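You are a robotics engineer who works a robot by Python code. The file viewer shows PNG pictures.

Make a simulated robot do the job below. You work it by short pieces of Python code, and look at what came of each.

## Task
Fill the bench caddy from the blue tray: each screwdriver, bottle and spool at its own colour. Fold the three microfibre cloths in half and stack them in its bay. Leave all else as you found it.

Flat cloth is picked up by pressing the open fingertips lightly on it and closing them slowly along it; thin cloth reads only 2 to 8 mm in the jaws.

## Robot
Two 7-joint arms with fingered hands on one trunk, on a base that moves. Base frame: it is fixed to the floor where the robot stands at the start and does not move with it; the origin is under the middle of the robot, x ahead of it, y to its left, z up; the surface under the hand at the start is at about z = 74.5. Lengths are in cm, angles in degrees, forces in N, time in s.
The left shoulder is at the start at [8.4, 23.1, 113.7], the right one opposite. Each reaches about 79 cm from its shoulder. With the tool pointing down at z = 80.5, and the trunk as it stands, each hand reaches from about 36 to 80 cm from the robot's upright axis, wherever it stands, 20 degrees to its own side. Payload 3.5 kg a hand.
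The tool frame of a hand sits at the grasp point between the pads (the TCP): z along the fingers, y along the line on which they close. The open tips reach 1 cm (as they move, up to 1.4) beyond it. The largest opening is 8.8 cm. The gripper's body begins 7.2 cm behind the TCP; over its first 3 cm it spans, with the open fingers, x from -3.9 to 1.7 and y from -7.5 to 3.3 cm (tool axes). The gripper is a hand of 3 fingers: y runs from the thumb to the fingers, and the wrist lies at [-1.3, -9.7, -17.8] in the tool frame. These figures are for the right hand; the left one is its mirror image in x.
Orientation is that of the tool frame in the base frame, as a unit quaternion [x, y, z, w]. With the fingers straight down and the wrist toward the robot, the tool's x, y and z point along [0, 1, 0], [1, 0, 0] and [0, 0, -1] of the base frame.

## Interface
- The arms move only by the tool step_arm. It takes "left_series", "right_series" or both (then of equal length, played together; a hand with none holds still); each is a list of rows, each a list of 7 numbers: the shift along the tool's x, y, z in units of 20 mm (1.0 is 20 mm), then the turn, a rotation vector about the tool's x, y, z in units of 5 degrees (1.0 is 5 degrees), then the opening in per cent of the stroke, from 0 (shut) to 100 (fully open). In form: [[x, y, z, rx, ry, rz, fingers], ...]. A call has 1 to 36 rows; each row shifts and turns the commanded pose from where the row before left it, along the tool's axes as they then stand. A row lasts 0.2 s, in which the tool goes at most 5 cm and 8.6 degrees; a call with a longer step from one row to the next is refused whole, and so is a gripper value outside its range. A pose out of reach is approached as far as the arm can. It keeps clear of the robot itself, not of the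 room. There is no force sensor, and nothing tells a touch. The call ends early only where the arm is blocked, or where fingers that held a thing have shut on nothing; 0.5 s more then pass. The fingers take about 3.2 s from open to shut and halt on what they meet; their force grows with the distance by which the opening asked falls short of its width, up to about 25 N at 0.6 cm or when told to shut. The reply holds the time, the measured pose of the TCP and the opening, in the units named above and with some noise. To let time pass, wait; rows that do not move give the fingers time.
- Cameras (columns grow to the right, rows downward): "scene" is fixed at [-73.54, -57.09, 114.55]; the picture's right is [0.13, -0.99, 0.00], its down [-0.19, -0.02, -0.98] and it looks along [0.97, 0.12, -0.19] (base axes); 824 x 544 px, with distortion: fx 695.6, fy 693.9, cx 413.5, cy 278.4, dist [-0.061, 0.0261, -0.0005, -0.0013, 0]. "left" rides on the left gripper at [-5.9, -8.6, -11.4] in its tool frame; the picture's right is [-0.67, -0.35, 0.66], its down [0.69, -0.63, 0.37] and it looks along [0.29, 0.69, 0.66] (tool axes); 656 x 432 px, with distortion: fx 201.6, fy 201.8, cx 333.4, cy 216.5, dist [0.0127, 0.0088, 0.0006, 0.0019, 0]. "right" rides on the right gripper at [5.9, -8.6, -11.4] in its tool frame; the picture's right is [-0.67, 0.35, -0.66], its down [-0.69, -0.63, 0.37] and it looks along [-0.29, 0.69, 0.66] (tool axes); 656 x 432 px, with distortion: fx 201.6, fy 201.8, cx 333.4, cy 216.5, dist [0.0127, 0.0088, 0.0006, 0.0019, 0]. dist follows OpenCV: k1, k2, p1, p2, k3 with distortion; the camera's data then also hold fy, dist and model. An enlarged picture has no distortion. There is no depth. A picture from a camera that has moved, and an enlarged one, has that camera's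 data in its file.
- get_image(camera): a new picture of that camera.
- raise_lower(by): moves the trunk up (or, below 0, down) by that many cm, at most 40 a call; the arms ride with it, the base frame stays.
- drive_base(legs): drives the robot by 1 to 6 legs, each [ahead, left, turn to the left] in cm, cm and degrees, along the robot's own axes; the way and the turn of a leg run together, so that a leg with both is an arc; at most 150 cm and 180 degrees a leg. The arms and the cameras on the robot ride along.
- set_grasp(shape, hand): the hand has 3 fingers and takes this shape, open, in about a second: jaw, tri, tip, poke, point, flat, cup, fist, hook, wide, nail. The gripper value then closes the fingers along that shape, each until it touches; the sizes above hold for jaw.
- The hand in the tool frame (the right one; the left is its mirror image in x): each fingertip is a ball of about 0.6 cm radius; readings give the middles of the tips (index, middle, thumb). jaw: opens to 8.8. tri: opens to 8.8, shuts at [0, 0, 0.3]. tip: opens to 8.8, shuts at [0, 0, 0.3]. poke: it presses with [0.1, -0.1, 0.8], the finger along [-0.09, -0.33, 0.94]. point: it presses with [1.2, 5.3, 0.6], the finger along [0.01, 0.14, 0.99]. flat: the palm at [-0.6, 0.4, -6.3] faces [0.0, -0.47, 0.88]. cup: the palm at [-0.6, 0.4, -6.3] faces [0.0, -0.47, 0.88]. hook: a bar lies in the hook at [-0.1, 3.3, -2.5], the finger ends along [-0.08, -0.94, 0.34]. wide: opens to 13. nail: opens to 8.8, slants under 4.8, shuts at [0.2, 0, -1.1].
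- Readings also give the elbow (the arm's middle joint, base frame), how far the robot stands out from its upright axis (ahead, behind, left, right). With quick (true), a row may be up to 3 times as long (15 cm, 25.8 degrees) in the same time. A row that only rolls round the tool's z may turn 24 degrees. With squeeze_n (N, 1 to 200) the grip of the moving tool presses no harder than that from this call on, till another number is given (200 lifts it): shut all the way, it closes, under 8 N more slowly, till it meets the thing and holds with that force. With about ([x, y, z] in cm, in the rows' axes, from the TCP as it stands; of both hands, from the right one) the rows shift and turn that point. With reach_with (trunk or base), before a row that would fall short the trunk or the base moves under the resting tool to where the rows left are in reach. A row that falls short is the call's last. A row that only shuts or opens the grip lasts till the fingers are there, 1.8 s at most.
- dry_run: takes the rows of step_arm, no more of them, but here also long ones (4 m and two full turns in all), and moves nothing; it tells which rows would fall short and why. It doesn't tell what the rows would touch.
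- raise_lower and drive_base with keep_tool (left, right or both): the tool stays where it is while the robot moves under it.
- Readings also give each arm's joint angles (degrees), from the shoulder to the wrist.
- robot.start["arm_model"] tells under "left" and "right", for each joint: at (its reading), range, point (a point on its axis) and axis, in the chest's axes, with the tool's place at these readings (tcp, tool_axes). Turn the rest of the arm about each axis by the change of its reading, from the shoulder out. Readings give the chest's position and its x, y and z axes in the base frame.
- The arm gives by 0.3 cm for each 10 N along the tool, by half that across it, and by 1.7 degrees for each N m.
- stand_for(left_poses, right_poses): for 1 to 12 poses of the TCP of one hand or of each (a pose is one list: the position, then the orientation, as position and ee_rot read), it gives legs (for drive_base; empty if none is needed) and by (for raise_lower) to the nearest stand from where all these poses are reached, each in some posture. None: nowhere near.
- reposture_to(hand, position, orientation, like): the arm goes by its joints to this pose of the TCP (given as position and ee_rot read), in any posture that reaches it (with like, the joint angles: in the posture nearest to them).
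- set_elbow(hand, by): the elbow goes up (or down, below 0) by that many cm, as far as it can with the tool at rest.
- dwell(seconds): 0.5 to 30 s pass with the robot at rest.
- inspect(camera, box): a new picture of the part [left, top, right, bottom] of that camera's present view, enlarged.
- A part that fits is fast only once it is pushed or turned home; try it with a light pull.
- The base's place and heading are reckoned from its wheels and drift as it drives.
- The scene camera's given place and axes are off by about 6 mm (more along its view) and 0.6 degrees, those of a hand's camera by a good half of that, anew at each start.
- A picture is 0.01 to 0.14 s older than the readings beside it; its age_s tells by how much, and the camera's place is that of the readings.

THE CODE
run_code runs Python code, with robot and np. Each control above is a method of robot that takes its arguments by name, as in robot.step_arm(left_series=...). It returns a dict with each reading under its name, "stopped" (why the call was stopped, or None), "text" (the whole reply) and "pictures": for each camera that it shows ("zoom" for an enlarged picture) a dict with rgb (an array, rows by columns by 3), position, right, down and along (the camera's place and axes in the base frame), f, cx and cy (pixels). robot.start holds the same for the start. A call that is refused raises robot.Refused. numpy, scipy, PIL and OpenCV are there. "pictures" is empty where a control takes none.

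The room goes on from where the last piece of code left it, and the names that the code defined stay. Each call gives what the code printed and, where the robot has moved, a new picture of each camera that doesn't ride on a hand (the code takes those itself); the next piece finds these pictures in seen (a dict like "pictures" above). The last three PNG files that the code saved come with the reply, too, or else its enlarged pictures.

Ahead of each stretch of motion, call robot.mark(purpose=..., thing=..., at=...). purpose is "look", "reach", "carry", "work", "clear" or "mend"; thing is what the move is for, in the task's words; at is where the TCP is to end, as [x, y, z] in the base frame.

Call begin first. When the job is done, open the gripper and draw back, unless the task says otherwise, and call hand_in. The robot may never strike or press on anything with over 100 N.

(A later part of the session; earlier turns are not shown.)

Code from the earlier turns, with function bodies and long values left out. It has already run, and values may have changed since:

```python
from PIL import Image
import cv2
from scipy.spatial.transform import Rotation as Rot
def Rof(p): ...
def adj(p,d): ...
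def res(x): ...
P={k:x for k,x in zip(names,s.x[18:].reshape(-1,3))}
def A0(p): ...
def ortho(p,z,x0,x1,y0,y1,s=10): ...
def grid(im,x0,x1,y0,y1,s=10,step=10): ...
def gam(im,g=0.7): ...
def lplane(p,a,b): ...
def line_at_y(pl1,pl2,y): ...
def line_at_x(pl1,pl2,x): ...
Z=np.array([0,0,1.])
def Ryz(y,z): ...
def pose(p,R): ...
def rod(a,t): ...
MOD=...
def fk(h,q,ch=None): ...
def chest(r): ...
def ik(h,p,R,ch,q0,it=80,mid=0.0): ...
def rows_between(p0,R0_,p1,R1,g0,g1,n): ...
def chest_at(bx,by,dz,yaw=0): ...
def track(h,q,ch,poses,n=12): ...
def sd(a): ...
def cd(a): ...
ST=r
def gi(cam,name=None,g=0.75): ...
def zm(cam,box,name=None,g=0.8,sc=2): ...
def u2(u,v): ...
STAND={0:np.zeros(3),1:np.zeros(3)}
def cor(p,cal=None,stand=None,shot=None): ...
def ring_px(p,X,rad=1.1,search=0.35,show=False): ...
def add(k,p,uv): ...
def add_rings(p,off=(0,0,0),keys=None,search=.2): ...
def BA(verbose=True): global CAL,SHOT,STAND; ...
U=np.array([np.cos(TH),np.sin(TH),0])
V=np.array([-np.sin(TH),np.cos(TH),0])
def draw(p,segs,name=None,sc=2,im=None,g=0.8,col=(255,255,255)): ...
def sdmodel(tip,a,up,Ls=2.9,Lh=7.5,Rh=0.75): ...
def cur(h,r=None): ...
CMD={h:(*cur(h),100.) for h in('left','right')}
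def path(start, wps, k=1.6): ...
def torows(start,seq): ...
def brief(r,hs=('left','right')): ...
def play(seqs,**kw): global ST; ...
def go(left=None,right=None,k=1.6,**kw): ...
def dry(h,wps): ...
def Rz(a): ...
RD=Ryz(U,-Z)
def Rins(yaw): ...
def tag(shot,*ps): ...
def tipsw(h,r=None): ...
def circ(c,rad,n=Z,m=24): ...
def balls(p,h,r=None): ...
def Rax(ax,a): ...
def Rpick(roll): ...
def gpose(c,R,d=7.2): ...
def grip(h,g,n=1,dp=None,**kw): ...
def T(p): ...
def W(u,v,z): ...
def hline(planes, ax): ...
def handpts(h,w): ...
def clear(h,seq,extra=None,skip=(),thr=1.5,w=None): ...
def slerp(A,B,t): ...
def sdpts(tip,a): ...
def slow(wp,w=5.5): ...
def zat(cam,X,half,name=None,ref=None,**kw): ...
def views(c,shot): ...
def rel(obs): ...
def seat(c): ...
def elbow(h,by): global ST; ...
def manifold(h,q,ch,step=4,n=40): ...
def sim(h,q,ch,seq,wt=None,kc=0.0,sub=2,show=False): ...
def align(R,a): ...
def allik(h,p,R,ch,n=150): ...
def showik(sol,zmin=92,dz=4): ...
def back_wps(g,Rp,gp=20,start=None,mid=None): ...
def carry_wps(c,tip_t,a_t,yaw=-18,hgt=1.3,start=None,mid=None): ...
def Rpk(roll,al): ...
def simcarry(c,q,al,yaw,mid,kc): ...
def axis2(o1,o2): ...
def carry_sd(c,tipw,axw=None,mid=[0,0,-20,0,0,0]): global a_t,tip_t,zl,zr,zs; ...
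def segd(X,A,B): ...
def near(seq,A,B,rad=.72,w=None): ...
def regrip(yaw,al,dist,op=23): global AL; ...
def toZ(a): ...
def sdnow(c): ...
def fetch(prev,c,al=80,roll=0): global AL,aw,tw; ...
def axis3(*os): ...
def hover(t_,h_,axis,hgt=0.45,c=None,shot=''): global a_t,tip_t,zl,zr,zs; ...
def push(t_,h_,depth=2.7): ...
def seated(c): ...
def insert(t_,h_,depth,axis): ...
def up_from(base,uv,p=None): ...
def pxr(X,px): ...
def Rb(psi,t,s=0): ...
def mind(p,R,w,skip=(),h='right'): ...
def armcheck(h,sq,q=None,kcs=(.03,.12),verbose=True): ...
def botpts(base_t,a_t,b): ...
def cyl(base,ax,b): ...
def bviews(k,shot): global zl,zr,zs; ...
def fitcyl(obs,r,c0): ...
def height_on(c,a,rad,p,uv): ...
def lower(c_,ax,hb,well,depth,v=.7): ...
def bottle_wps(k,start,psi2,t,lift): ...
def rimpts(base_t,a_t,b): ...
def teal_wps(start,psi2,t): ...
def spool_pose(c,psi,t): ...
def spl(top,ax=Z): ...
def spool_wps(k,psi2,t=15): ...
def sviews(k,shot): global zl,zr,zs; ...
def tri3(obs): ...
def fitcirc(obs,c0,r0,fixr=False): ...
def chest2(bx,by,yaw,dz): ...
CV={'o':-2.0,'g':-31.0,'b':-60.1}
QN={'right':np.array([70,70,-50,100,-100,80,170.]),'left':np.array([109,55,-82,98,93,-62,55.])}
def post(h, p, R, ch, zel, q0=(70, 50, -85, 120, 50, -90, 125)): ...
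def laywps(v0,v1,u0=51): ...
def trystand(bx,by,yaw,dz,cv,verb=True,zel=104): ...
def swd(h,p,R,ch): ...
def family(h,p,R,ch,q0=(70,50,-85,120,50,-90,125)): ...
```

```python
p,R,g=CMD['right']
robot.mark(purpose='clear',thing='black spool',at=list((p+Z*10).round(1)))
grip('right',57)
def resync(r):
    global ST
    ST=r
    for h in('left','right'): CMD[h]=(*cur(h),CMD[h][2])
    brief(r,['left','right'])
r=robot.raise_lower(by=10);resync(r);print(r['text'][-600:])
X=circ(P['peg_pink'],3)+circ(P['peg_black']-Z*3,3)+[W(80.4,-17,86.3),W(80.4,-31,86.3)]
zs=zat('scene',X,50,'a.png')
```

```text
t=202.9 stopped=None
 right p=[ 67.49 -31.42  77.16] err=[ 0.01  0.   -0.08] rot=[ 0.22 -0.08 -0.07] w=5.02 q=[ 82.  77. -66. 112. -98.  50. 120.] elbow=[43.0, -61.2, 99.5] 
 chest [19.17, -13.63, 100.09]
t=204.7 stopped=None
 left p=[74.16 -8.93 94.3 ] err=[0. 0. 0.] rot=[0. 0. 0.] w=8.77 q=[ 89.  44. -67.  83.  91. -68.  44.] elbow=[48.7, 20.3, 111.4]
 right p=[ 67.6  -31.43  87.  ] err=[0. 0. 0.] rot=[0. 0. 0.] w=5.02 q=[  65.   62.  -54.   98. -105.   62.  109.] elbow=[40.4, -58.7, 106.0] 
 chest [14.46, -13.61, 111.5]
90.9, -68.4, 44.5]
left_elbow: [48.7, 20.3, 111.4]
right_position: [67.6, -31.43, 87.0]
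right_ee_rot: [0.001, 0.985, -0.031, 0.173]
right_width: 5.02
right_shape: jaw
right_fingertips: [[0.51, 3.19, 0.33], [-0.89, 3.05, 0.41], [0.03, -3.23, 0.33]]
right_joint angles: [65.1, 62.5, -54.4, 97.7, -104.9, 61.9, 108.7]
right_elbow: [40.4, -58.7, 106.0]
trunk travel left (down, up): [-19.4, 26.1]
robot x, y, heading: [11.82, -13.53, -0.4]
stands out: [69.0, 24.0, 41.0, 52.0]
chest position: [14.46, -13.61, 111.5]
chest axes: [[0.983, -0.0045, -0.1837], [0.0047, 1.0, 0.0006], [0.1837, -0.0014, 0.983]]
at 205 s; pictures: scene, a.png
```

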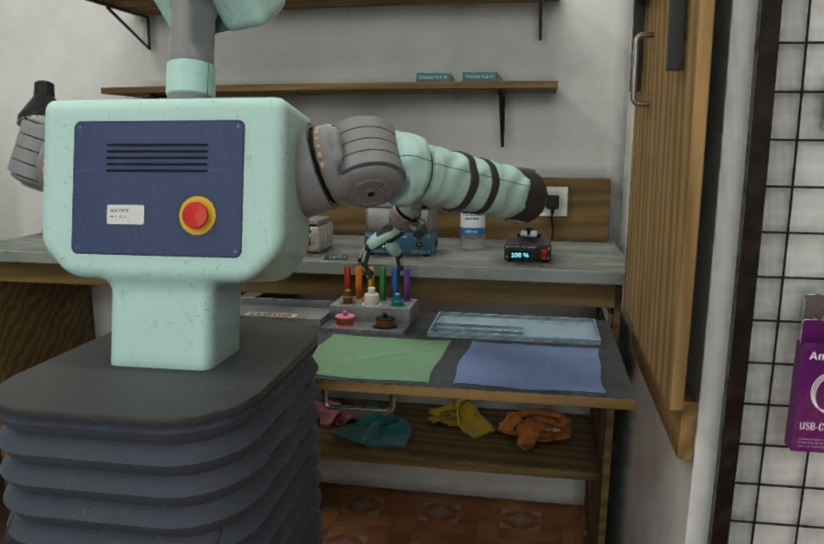

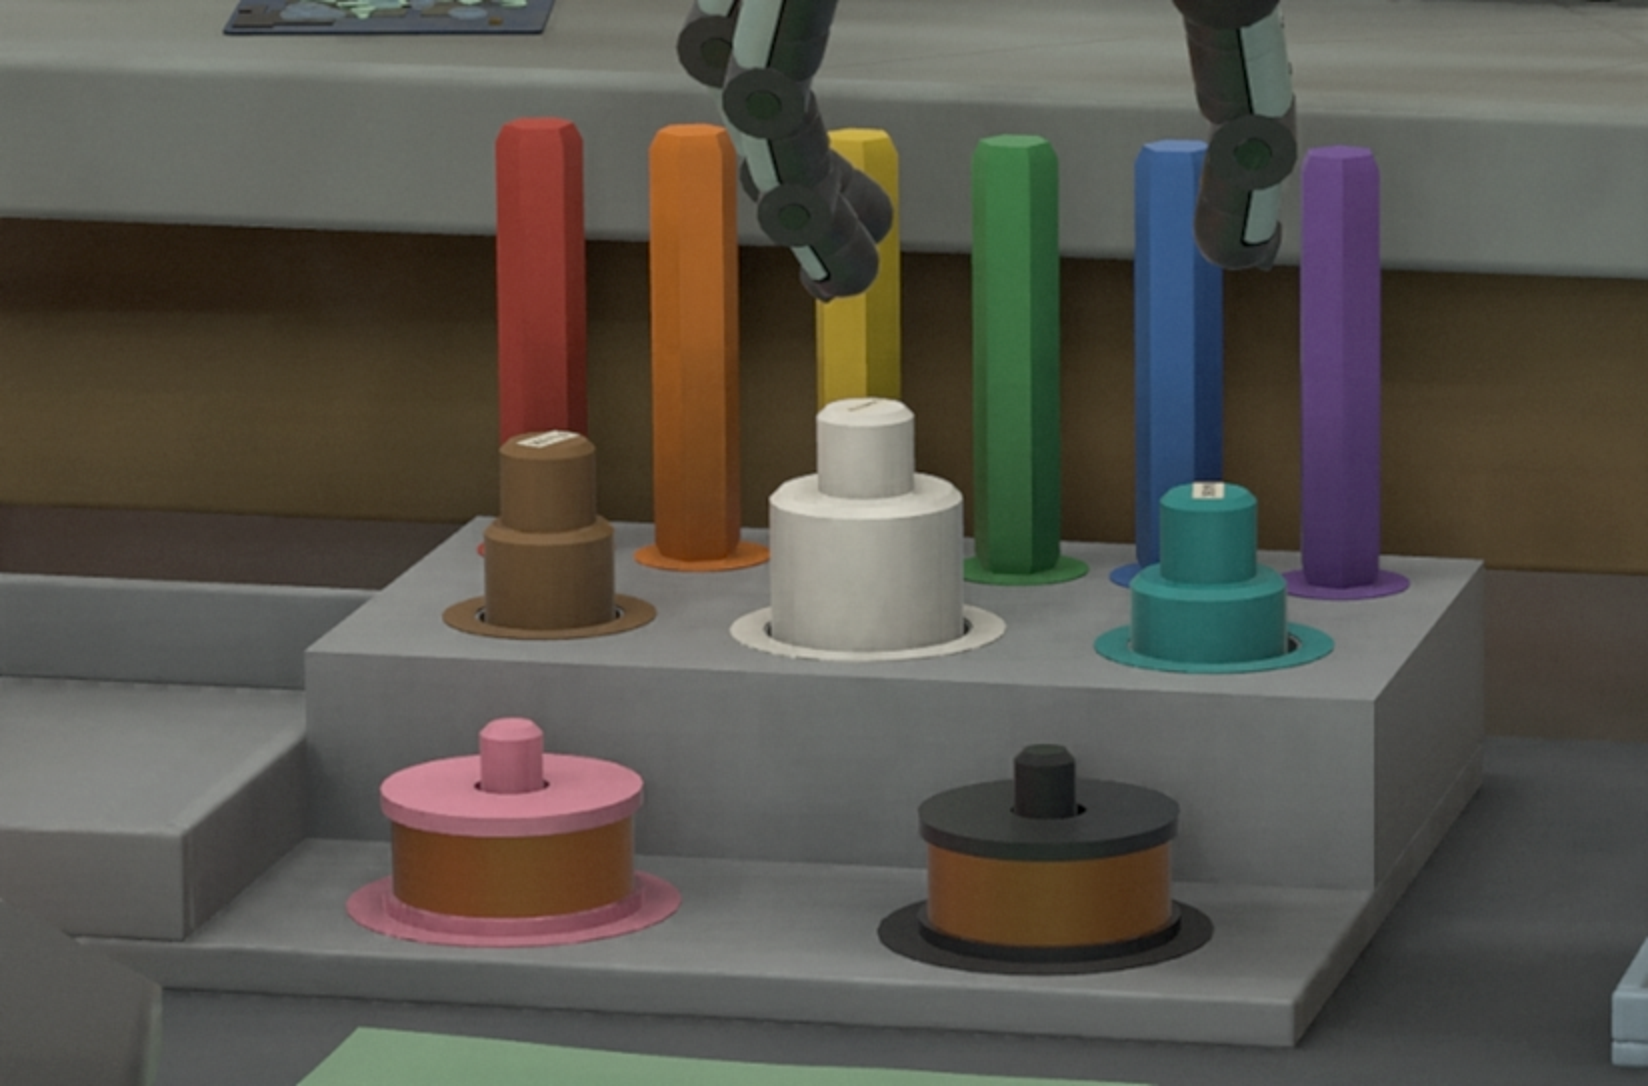

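```python
pl=gi('left');pr=gi('right');psn=gi('scene');pl['cam']='left';pr['cam']='right';psn['cam']='scene';tag('Lc0',pl);tag('Rc0',pr);tag('S',psn)
def ortT(p,z,u0,u1,v0,v1,s=12):
    q=cor(p);us=np.arange(u1,u0,-1/s);vs=np.arange(v1,v0,-1/s);UU,VV=np.meshgrid(us,vs,indexing='ij')
    Q=UU.ravel()[:,None]*U+VV.ravel()[:,None]*V+Z*z
    Xc=(Q-q['position'])@Rof(q);x=Xc[:,0]/Xc[:,2];y=Xc[:,1]/Xc[:,2]
    k1,k2,p1,p2,k3=q.get('dist',np.zeros(5));r2=x*x+y*y;f=1+k1*r2+k2*r2*r2
    u=(x*f+2*p1*x*y+p2*(r2+2*x*x))*q['f']+q['cx'];v=(y*f+p1*(r2+2*y*y)+2*p2*x*y)*q.get('fy',q['f'])+q['cy'];u[Xc[:,2]<=0]=-1
    im=cv2.remap(gam(p['rgb'],.8),u.reshape(UU.shape).astype(np.float32),v.reshape(UU.shape).astype(np.float32),cv2.INTER_CUBIC)
    for a in range(int(np.ceil(u0/5))*5,int(u1)+1,5):
        yy=int(round((u1-a)*s));cv2.line(im,(0,yy),(12,yy),(255,255,0),1);cv2.putText(im,str(a),(14,yy+4),0,.4,(255,255,0),1)
        for b in range(int(np.ceil(v0/5))*5,int(v1)+1,5):
            xx=int(round((v1-b)*s));cv2.drawMarker(im,(xx,yy),(255,255,0),0,5,1)
    for b in range(int(np.ceil(v0/5))*5,int(v1)+1,5):
        xx=int(round((v1-b)*s));cv2.putText(im,str(b),(xx-8,12),0,.4,(255,255,0),1)
    return im
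print(W(0,0,0),W(1,0,0),U)
Image.fromarray(ortT(pl,74.8,33,86,-80,20)).save('a.png');Image.fromarray(ortT(pr,74.8,33,86,-80,20)).save('b.png');Image.fromarray(ortT(psn,74.8,33,86,-80,20)).save('c.png')
ch=chest2(9.5,-1.8,-2.7,0);pp=W(51,-12.5,83);b=post('right',pp,RD,ch,106);print(b)
q0=np.array(ST['right_joint angles'])
for s in np.linspace(0,1,9):
    q=q0+(b[1]-q0)*s;p_,R_,pts,_=fk('right',q,ch);print(q.round(),T(p_).round(),T(R_[:,2]).round(1),T(pts[3]).round(),T(p_+R_@[5.9,-8.6,-11.4]).round())
```

```text
[0. 0. 0.] [ 1.   -0.05  0.  ] [ 1.   -0.05  0.  ]
(np.float64(1.6168283947224893), array([  78.08,   54.8 ,  -86.03,  134.34,   64.38, -103.45,  136.1 ]), array([ 40.71, -43.61, 107.62]))
[  65.   62.  -54.   98. -105.   62.  109.] [ 65. -19.  88.] [ 0.3 -0.1 -0.9] [ 39. -46. 106.] [ 56. -27.  97.]
[ 67.  62. -58. 102. -84.  41. 112.] [ 63. -10.  91.] [ 0.3  0.3 -0.9] [ 39. -46. 106.] [ 54. -21.  97.]
[ 68.  61. -62. 107. -63.  21. 116.] [62. -4. 95.] [ 0.3  0.5 -0.8] [ 40. -45. 106.] [ 52. -16.  98.]
[ 70.  60. -66. 111. -41.  -0. 119.] [61. -1. 98.] [ 0.3  0.7 -0.7] [ 40. -44. 107.] [ 50. -12. 100.]
[ 72.  59. -70. 116. -20. -21. 122.] [62. -0. 99.] [ 0.3  0.7 -0.6] [ 41. -44. 107.] [ 49.  -9. 101.]
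[ 73.  58. -74. 121.   1. -41. 126.] [62. -1. 96.] [ 0.3  0.7 -0.7] [ 41. -43. 107.] [ 48.  -7. 101.]
[ 75.  57. -78. 125.  22. -62. 129.] [60. -4. 92.] [ 0.3  0.5 -0.8] [ 42. -43. 107.] [ 47.  -6. 100.]
[ 76.  56. -82. 130.  43. -83. 133.] [56. -8. 86.] [ 0.2  0.3 -0.9] [ 42. -42. 107.] [46. -5. 97.]
[  78.   55.  -86.  134.   64. -103.  136.] [ 51. -12.  83.] [-0.  0. -1.] [ 43. -42. 108.] [42. -7. 94.]
at 205 s; pictures: a.png, b.png, c.png
```

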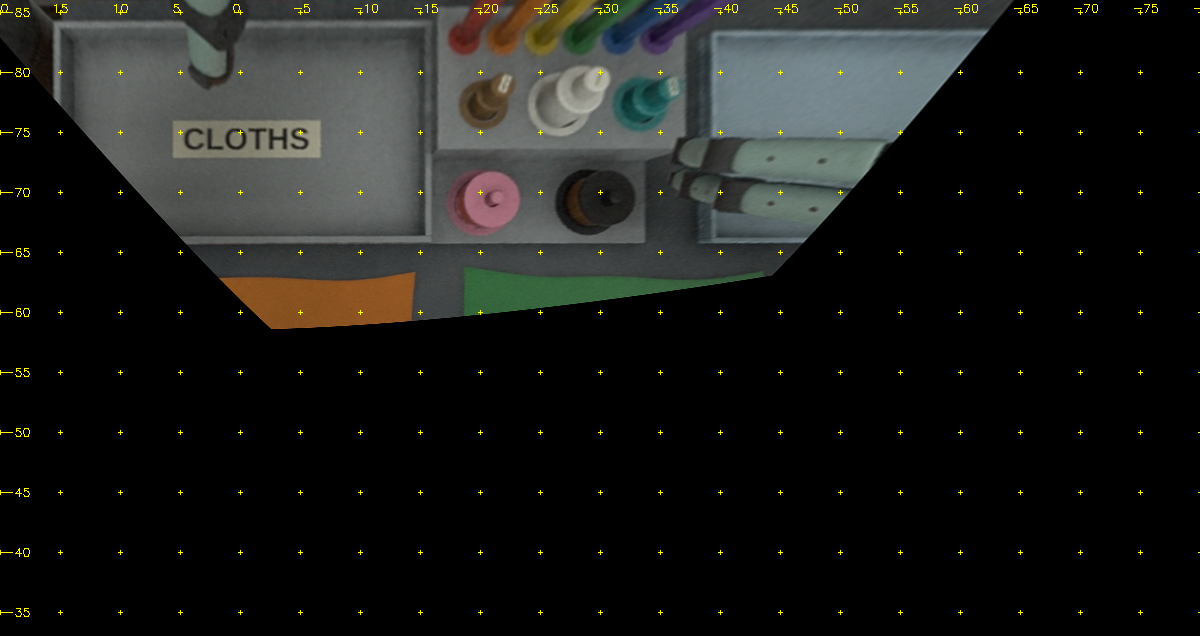

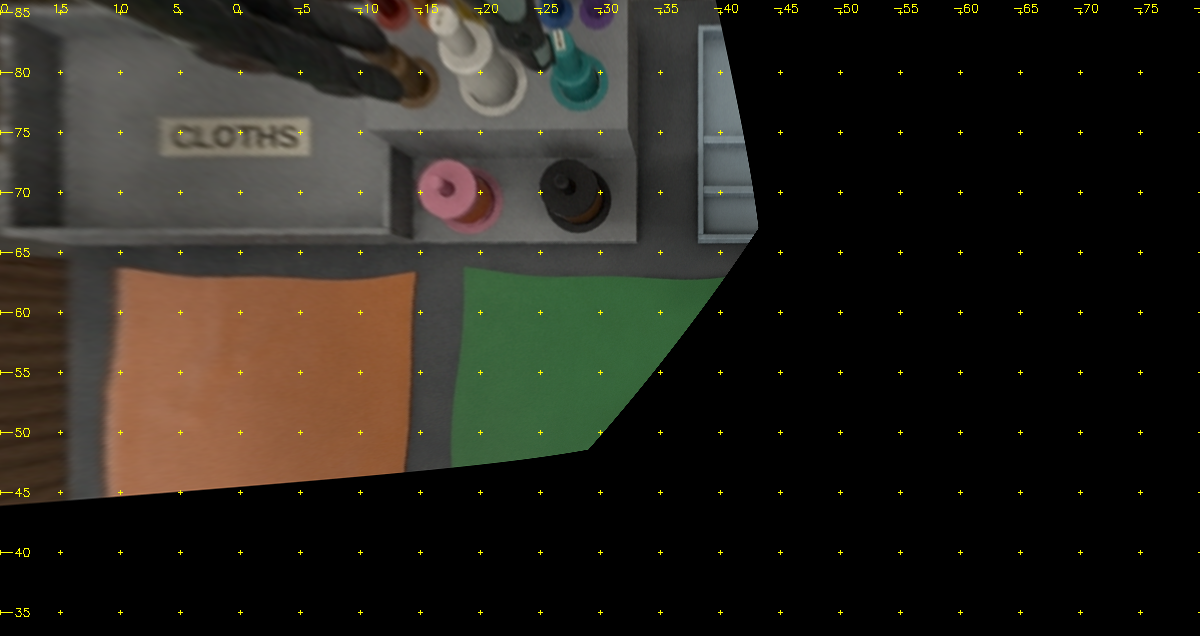

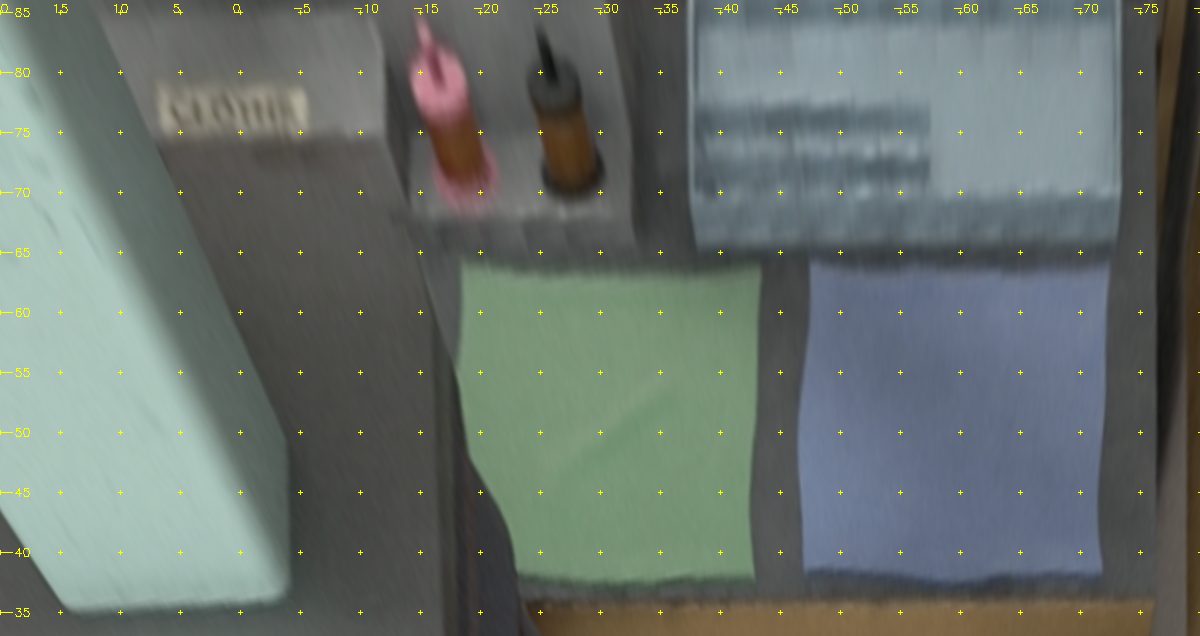

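```python
def drive_to(x,y,yaw,**kw):
    x0,y0,h0=ST['robot x, y, heading'];dh=yaw-h0;d=Rz(-(h0+dh/2))@np.array([x-x0,y-y0,0.])
    if abs(dh)>1e-3: d=d*np.radians(dh/2)/np.sin(np.radians(dh/2))
    r=robot.drive_base(legs=[[float(d[0]),float(d[1]),float(dh)]],**kw);resync(r);print(r['stopped'],r['robot x, y, heading'],r['stands out']);return r
robot.mark(purpose='reach',thing='orange microfibre cloth',at=list(W(50.8,-12,75.6).round(1)))
r=drive_to(9.3,-1.8,-2.7)
CUR=2;STAND[2]=np.zeros(3)
wl=slow([(W(51,9,83),RD,45,3)]);sl=path(CMD['left'],wl);clear('left',sl,thr=3);o=armcheck('left',sl,kcs=(.005,.05))
pl=gi('left');pr=gi('right');pl['cam']='left';pr['cam']='right';tag('Lc1',pl);tag('Rc1',pr)
Image.fromarray(ortT(pl,75.35,55,88,-40,20,20)).save('a.png');Image.fromarray(ortT(pr,75.35,55,88,-40,20,20)).save('b.png')
```

```text
t=206.4 stopped=None
 left p=[71.64  0.48 94.43] err=[0. 0. 0.] rot=[0. 0. 0.] w=8.77 q=[ 89.  44. -67.  83.  91. -68.  45.] elbow=[47.4, 30.6, 111.4]
 right p=[ 64.15 -21.71  87.21] err=[0. 0. 0.] rot=[0. 0. 0.] w=5.02 q=[  65.   63.  -54.   98. -105.   62.  109.] elbow=[35.9, -48.1, 106.0] 
 chest [11.78, -1.79, 111.5]
None [9.01, -1.87, -2.5] [69.0, 26.0, 41.0, 52.0]
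clear left 12 {}
  kc 0.005 q [  76.   52.  -82.  133.   67. -108.  136.] elb [ 44.  37. 106.] minz 106 minv 33 |q6|min 68 step 11 err 0.00
  kc 0.05 q [  73.   52.  -79.  133.   67. -110.  135.] elb [ 44.  37. 105.] minz 105 minv 33 |q6|min 69 step 11 err 0.00
at 206 s; pictures: scene, a.png, b.png
```

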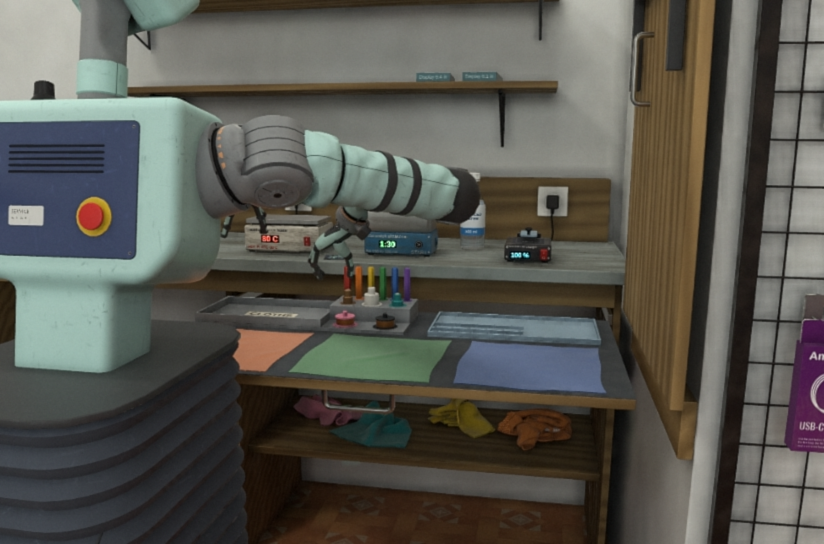

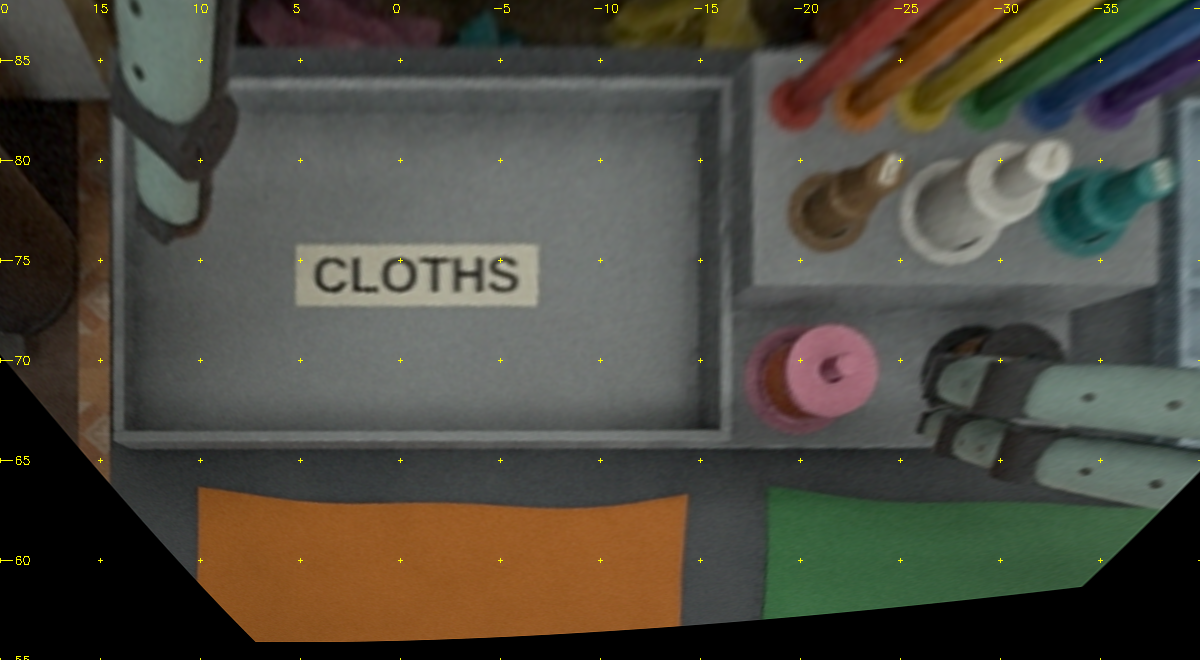

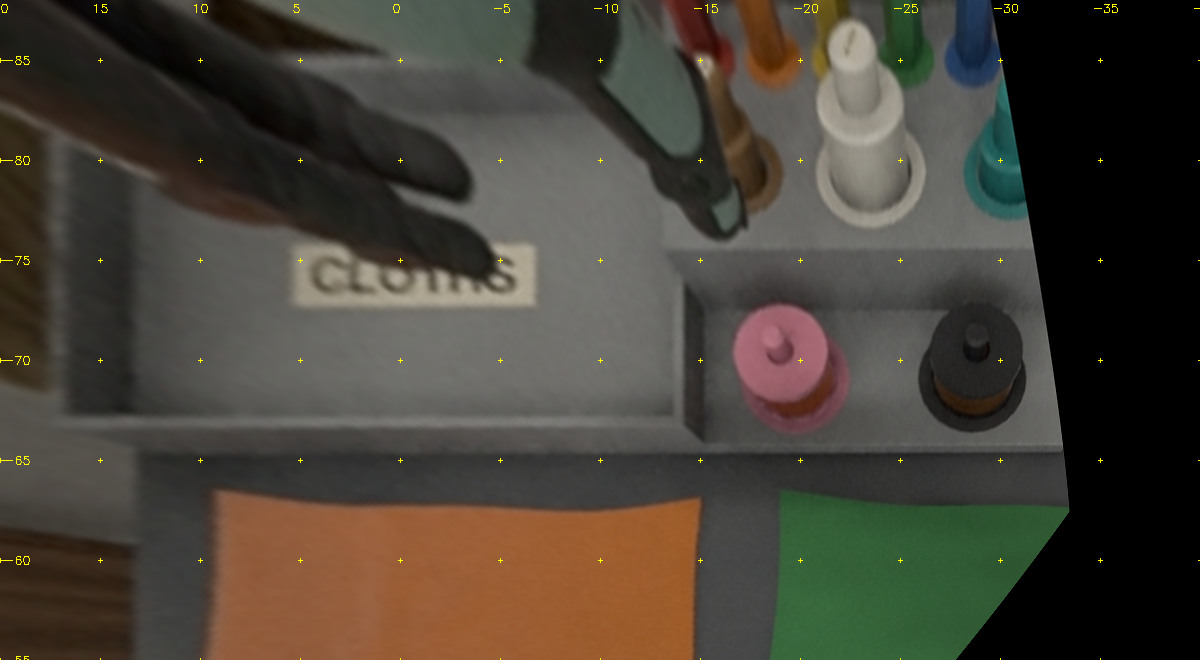

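```python
ch=chest(ST)
robot.mark(purpose='reach',thing='orange microfibre cloth',at=list(W(50.7,8.7,75.6).round(1)))
go(left=slow([(W(50.7,8.7,81.5),RD,40,3)]))
pp=W(50.7,-11.9,81.5);b=post('right',pp,RD,ch,106);print(b)
robot.mark(purpose='reach',thing='orange microfibre cloth',at=list(W(50.7,-11.9,75.6).round(1)))
r=robot.reposture_to(hand='right',position=[float(x) for x in pp],orientation=[float(x) for x in Rot.from_matrix(RD).as_quat()],like=[float(x) for x in b[1]])
ST=r;CMD['right']=(pp,RD,CMD['right'][2]);brief(r,['left','right']);print(r['text'][:100],r['stopped'])
pl=gi('left','c.png');pr=gi('right');pl['cam']='left';pr['cam']='right';tag('Lc2',pl);tag('Rc2',pr)
Image.fromarray(ortT(pl,74.8,33,70,-22,18,24)).save('a.png');Image.fromarray(ortT(pr,74.8,33,70,-22,18,24)).save('b.png')
```

```text
t=209.3 stopped=None
 left p=[51.05  6.15 81.46] err=[-0.   -0.15 -0.04] rot=[-0.   -0.   -0.05] w=3.38 q=[  73.   51.  -82.  132.   64. -108.  136.] elbow=[43.9, 36.1, 104.5] 
 chest [11.78, -1.97, 111.5]
(np.float64(0.443639722880647), array([  76.62,   53.06,  -86.92,  132.53,   61.94, -103.1 ,  136.36]), array([ 40.57, -42.92, 106.44]))
Traceback (most recent call last):
  File "code115", line 6, in <module>
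    r=robot.reposture_to(hand='right',position=[float(x) for x in pp],orientation=[float(x) for x in Rot.from_matrix(RD).as_quat()],like=[float(x) for x in b[1]])
Refused: it found no way there; nothing moved
at 209 s; pictures: scene
```

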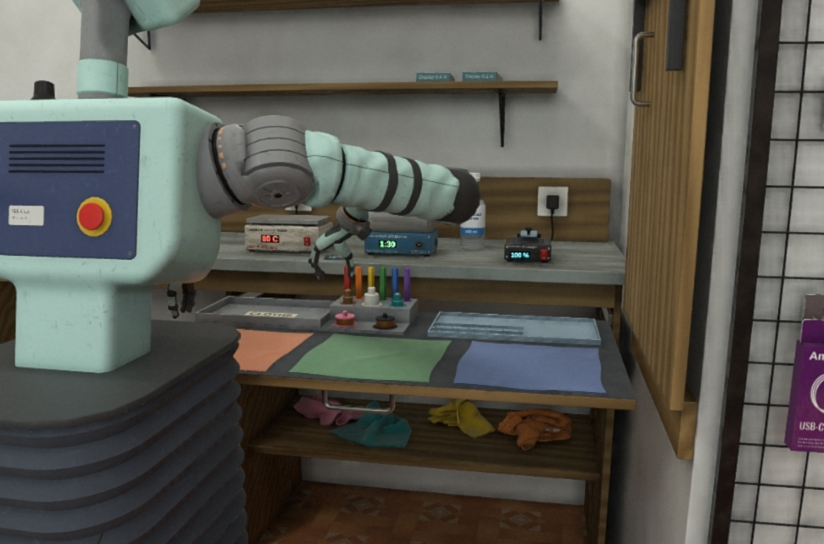

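```python
ch=chest(ST);q0=np.array(ST['right_joint angles']);p0=cur('right')[0]
def jdev(pp,RR,zel=106):
    b=post('right',pp,RR,ch,zel);d=[];X=[]
    for s in np.linspace(0,1,17):
        p_,R_,pts,_=fk('right',q0+(b[1]-q0)*s,ch);e=pp-p0;t=np.clip((p_-p0)@e/(e@e),0,1);d.append(np.linalg.norm(p_-p0-t*e));X.append(T(p_))
    X=np.array(X);print(T(pp).round(),b[1].round(),'dev %.1f'%max(d),'maxv %.0f maxu %.0f minz %.0f'%(X[:,1].max(),X[:,0].max(),X[:,2].min()));return b[1]
for pp in (W(50.7,-11.9,81.5),W(54,-19,86),W(55,-15,88),W(58,-14,90),W(55,-25,88)): jdev(pp,RD)
r=dry('right',[(W(50.7,-11.9,81.5),RD)])
```

```text
[ 51. -12.  82.] [  77.   53.  -87.  132.   62. -103.  137.] dev 20.5 maxv -0 maxu 65 minz 82
[ 54. -19.  86.] [  58.   65.  -58.  134.   68. -101.  112.] dev 19.1 maxv -6 maxu 66 minz 86
[ 55. -15.  88.] [  64.   57.  -58.  131.   74. -110.  117.] dev 21.3 maxv -4 maxu 67 minz 87
[ 58. -14.  90.] [  69.   55.  -57.  125.   78. -109.  114.] dev 20.7 maxv -4 maxu 70 minz 87
[ 55. -25.  88.] [ 46.  73. -41. 133.  71. -94.  96.] dev 17.8 maxv -9 maxu 68 minz 87
right every row is in reach
right fingertips at the last pose, as now bent (base frame): [[53.2, -14.1, 81.2], [53.2, -15.6, 81.1], [46.9, -14.3, 81.2]]
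at 209 s; pictures: scene
```

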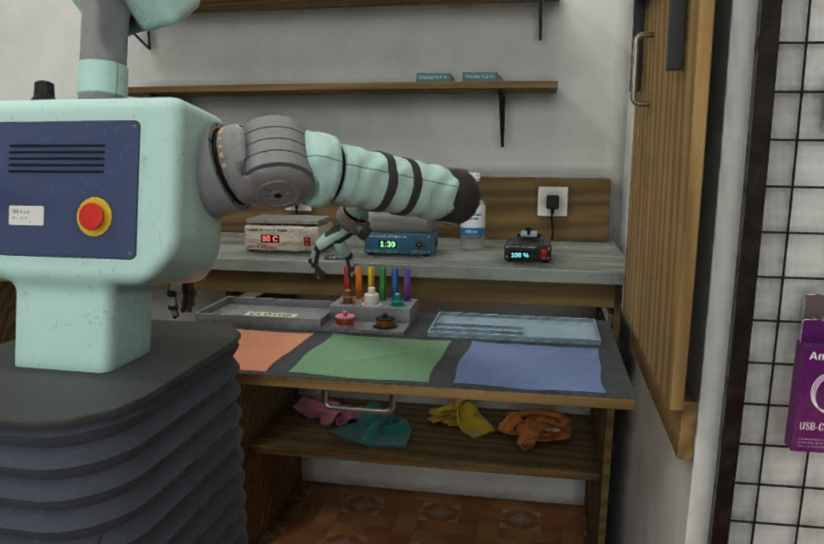

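```python
for zel in (108,112,116):
    for pp in (W(50.7,-11.9,80),W(50.7,-15,81.5),W(51,-18,82)): jdev(pp,RD,zel)
```

```text
[ 51. -12.  80.] [ 86.  51. -99. 131.  58. -96. 142.] dev 20.7 maxv 1 maxu 65 minz 80
[ 51. -15.  82.] [ 76.  59. -88. 135.  59. -98. 133.] dev 19.5 maxv -2 maxu 65 minz 82
[ 51. -18.  82.] [ 75.  66. -88. 136.  56. -92. 128.] dev 18.3 maxv -4 maxu 65 minz 82
[ 51. -12.  80.] [  95.   49. -110.  131.   57.  -90.  148.] dev 21.2 maxv 3 maxu 65 minz 80
[ 51. -15.  82.] [  87.   59. -100.  135.   57.  -92.  138.] dev 20.1 maxv -1 maxu 65 minz 82
[ 51. -18.  82.] [  87.   66. -101.  136.   54.  -86.  134.] dev 18.9 maxv -3 maxu 65 minz 82
[ 51. -12.  80.] [ 103.   46. -118.  130.   56.  -84.  153.] dev 21.7 maxv 5 maxu 65 minz 80
[ 51. -15.  82.] [  97.   56. -111.  135.   55.  -86.  144.] dev 20.8 maxv 1 maxu 65 minz 82
[ 51. -18.  82.] [  98.   63. -114.  136.   51.  -81.  140.] dev 19.7 maxv -1 maxu 65 minz 82
at 209 s; pictures: none, as the robot has not moved
```

```python
pp=W(51,-17,82);ql=jdev(pp,RD,106)
r=robot.reposture_to(hand='right',position=[float(x) for x in pp],orientation=[float(x) for x in Rot.from_matrix(RD).as_quat()],like=[float(x) for x in ql])
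ST=r;CMD['right']=(pp,RD,CMD['right'][2]);brief(r,['left','right']);print(r['text'][:100],r['stopped'])
pl=gi('left','c.png');pr=gi('right');pl['cam']='left';pr['cam']='right';tag('Lc2',pl);tag('Rc2',pr)
Image.fromarray(ortT(pl,74.8,33,70,-22,18,24)).save('a.png');Image.fromarray(ortT(pr,74.8,33,70,-22,18,24)).save('b.png')
```

```text
[ 51. -17.  82.] [  64.   63.  -75.  136.   59. -100.  124.] dev 18.4 maxv -4 maxu 65 minz 82
t=212.3 stopped=None
 left p=[51.08  6.18 81.49] err=[ 0.03 -0.12 -0.01] rot=[-0.   -0.   -0.05] w=3.60 q=[  73.   51.  -82.  132.   64. -108.  136.] elbow=[43.9, 36.1, 104.6]
 right p=[ 50.13 -19.43  81.98] err=[-0.01 -0.04 -0.02] rot=[ 0.24 -0.09 -0.05] w=5.03 q=[  62.   62.  -73.  136.   59. -101.  124.] elbow=[35.1, -48.3, 104.2] 
 chest [11.74, -1.95, 111.51]
time: 212.3
left_position: [51.08, 6.18, 81.49]
left_ee_rot: [0.724, 0.69, 0.0, 0.0]
left_width: 3.6 None
at 212 s; pictures: scene, c.png, a.png, b.png
```

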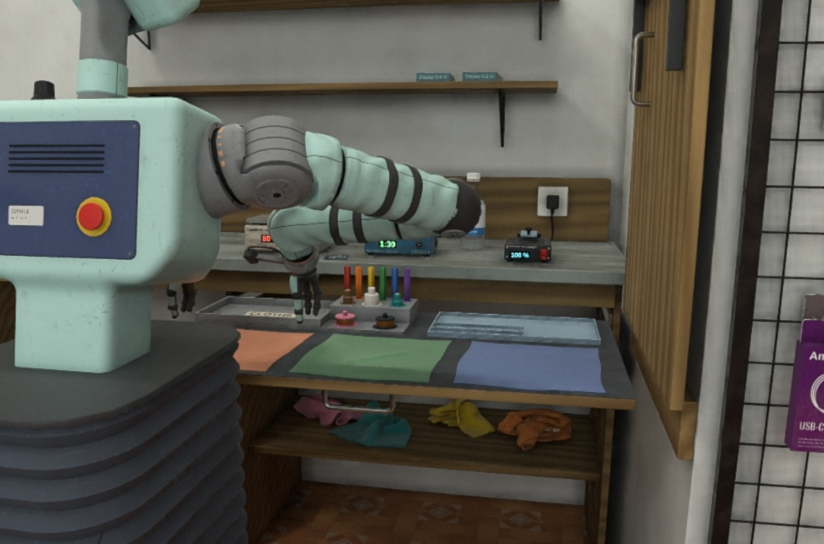

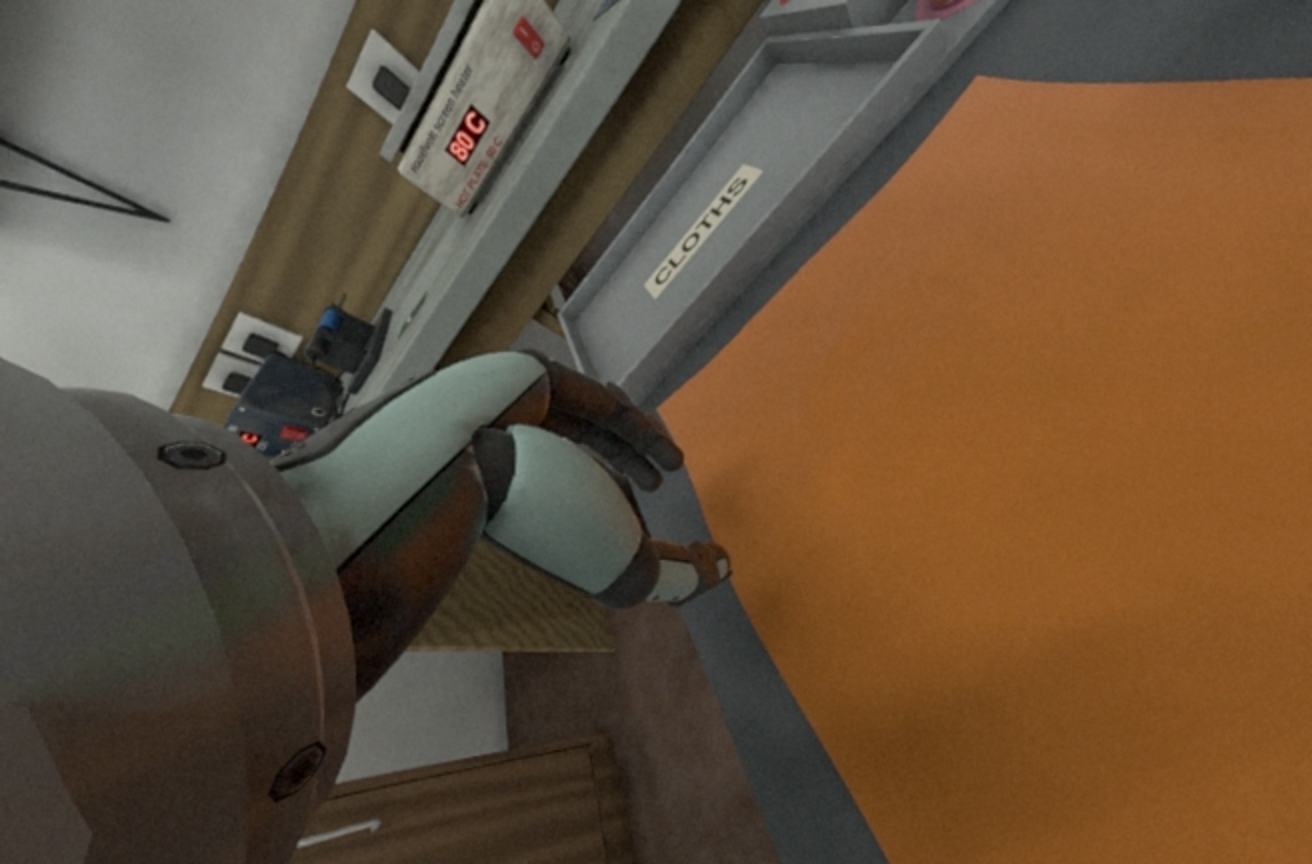

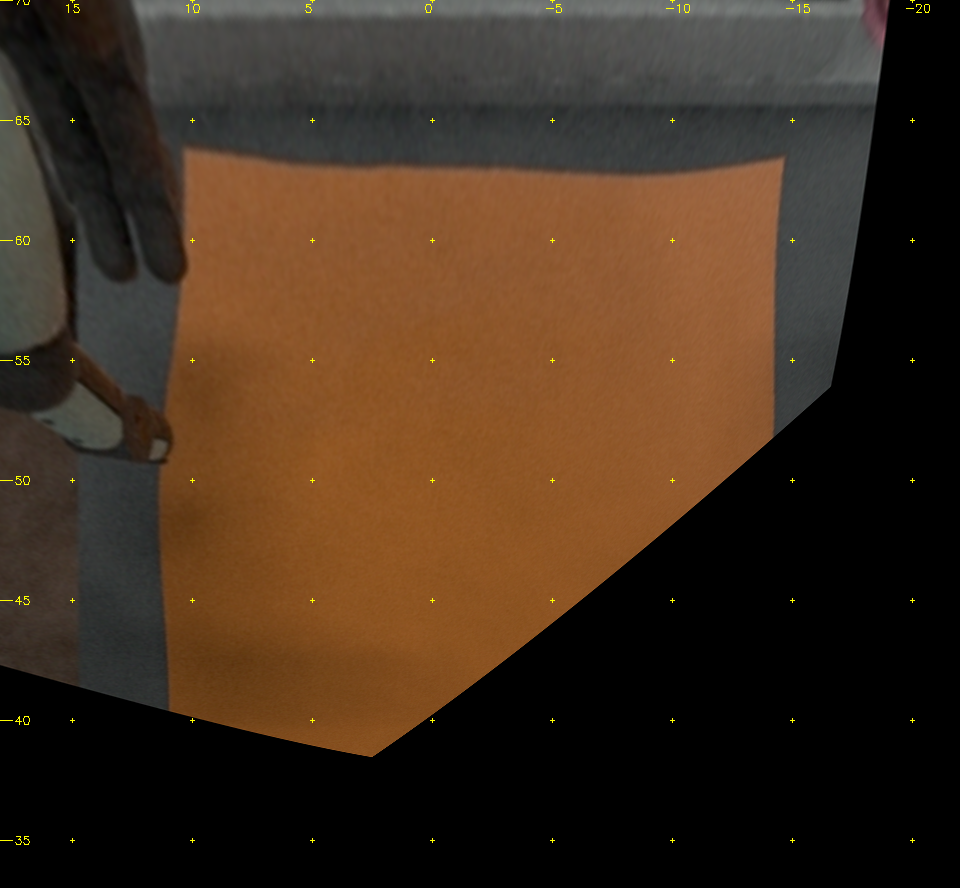

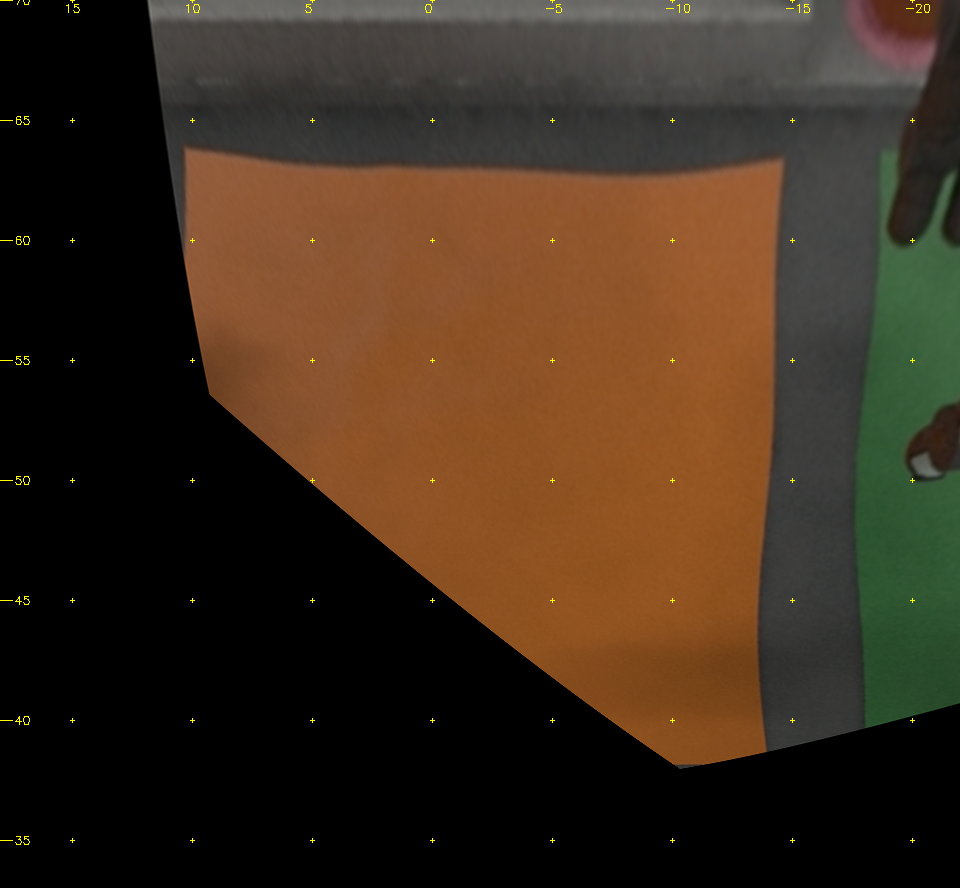

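```python
pL=W(51.1,9.25,75.55);pR=W(50.55,-11.9,75.55)
sl=path(CMD['left'],[(pL+Z*3.5,RD,45,1.0),(pL+Z*1.0,RD,45,1.2),(pL,RD,45,.4)],k=1.2)
sr=path(CMD['right'],[(pR+Z*3.5,RD,45,2.2),(pR+Z*1.0,RD,45,1.2),(pR,RD,45,.4)],k=1.2)
print(len(sl),len(sr));armcheck('right',sr,kcs=(.03,));armcheck('left',sl,kcs=(.03,))
robot.mark(purpose='reach',thing='orange microfibre cloth',at=list(pR.round(1)))
play({'left':sl,'right':sr},squeeze_n=200)
print(T(tipsw('left')).round(2),T(tipsw('right')).round(2),ST['left_fingertips'],ST['right_fingertips'])
zl=zat('left',[pL+U*4,pL-U*4,pL+V*3,pL-V*3],50,'a.png');zr=zat('right',[pR+U*4,pR-U*4,pR+V*3,pR-V*3],50,'b.png');zs=zat('scene',[pR+U*4,pR-U*4,pR+V*3,pR-V*3],40,'c.png')
```

```text
9 10
  kc 0.03 q [  56.   47.  -75.  126.   50. -105.  125.] elb [ 36. -43.  97.] minz 97 minv -46 |q6|min 102 step 5 err 0.00
  kc 0.03 q [  63.   48.  -82.  125.   51. -101.  129.] elb [ 42.  37. 100.] minz 100 minv 38 |q6|min 101 step 3 err 0.00
t=214.4 stopped=None
 left p=[51.47  6.75 75.59] err=[-0.01 -0.08  0.04] rot=[ 0.    0.   -0.05] w=3.98 q=[  66.   49.  -86.  125.   51. -100.  131.] elbow=[42.5, 36.3, 101.0]
 right p=[ 49.94 -14.25  75.63] err=[0.01 0.02 0.08] rot=[ 0.24 -0.09 -0.05] w=4.03 q=[  58.   48.  -78.  126.   50. -104.  127.] elbow=[36.8, -43.3, 98.0] 
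 chest [11.73, -1.91, 111.52]
[[53.65  8.64 75.3 ]
 [53.65 10.08 75.29]
 [48.47  9.16 75.33]] [[ 53.07 -11.32  75.36]
 [ 53.2  -12.77  75.25]
 [ 47.97 -11.84  75.45]] [[-0.53, 2.56, 0.29], [0.91, 2.56, 0.3], [-0.02, -2.62, 0.26]] [[0.56, 2.51, 0.28], [-0.89, 2.64, 0.38], [0.03, -2.59, 0.18]]
at 214 s; pictures: scene, a.png, b.png, c.png
```

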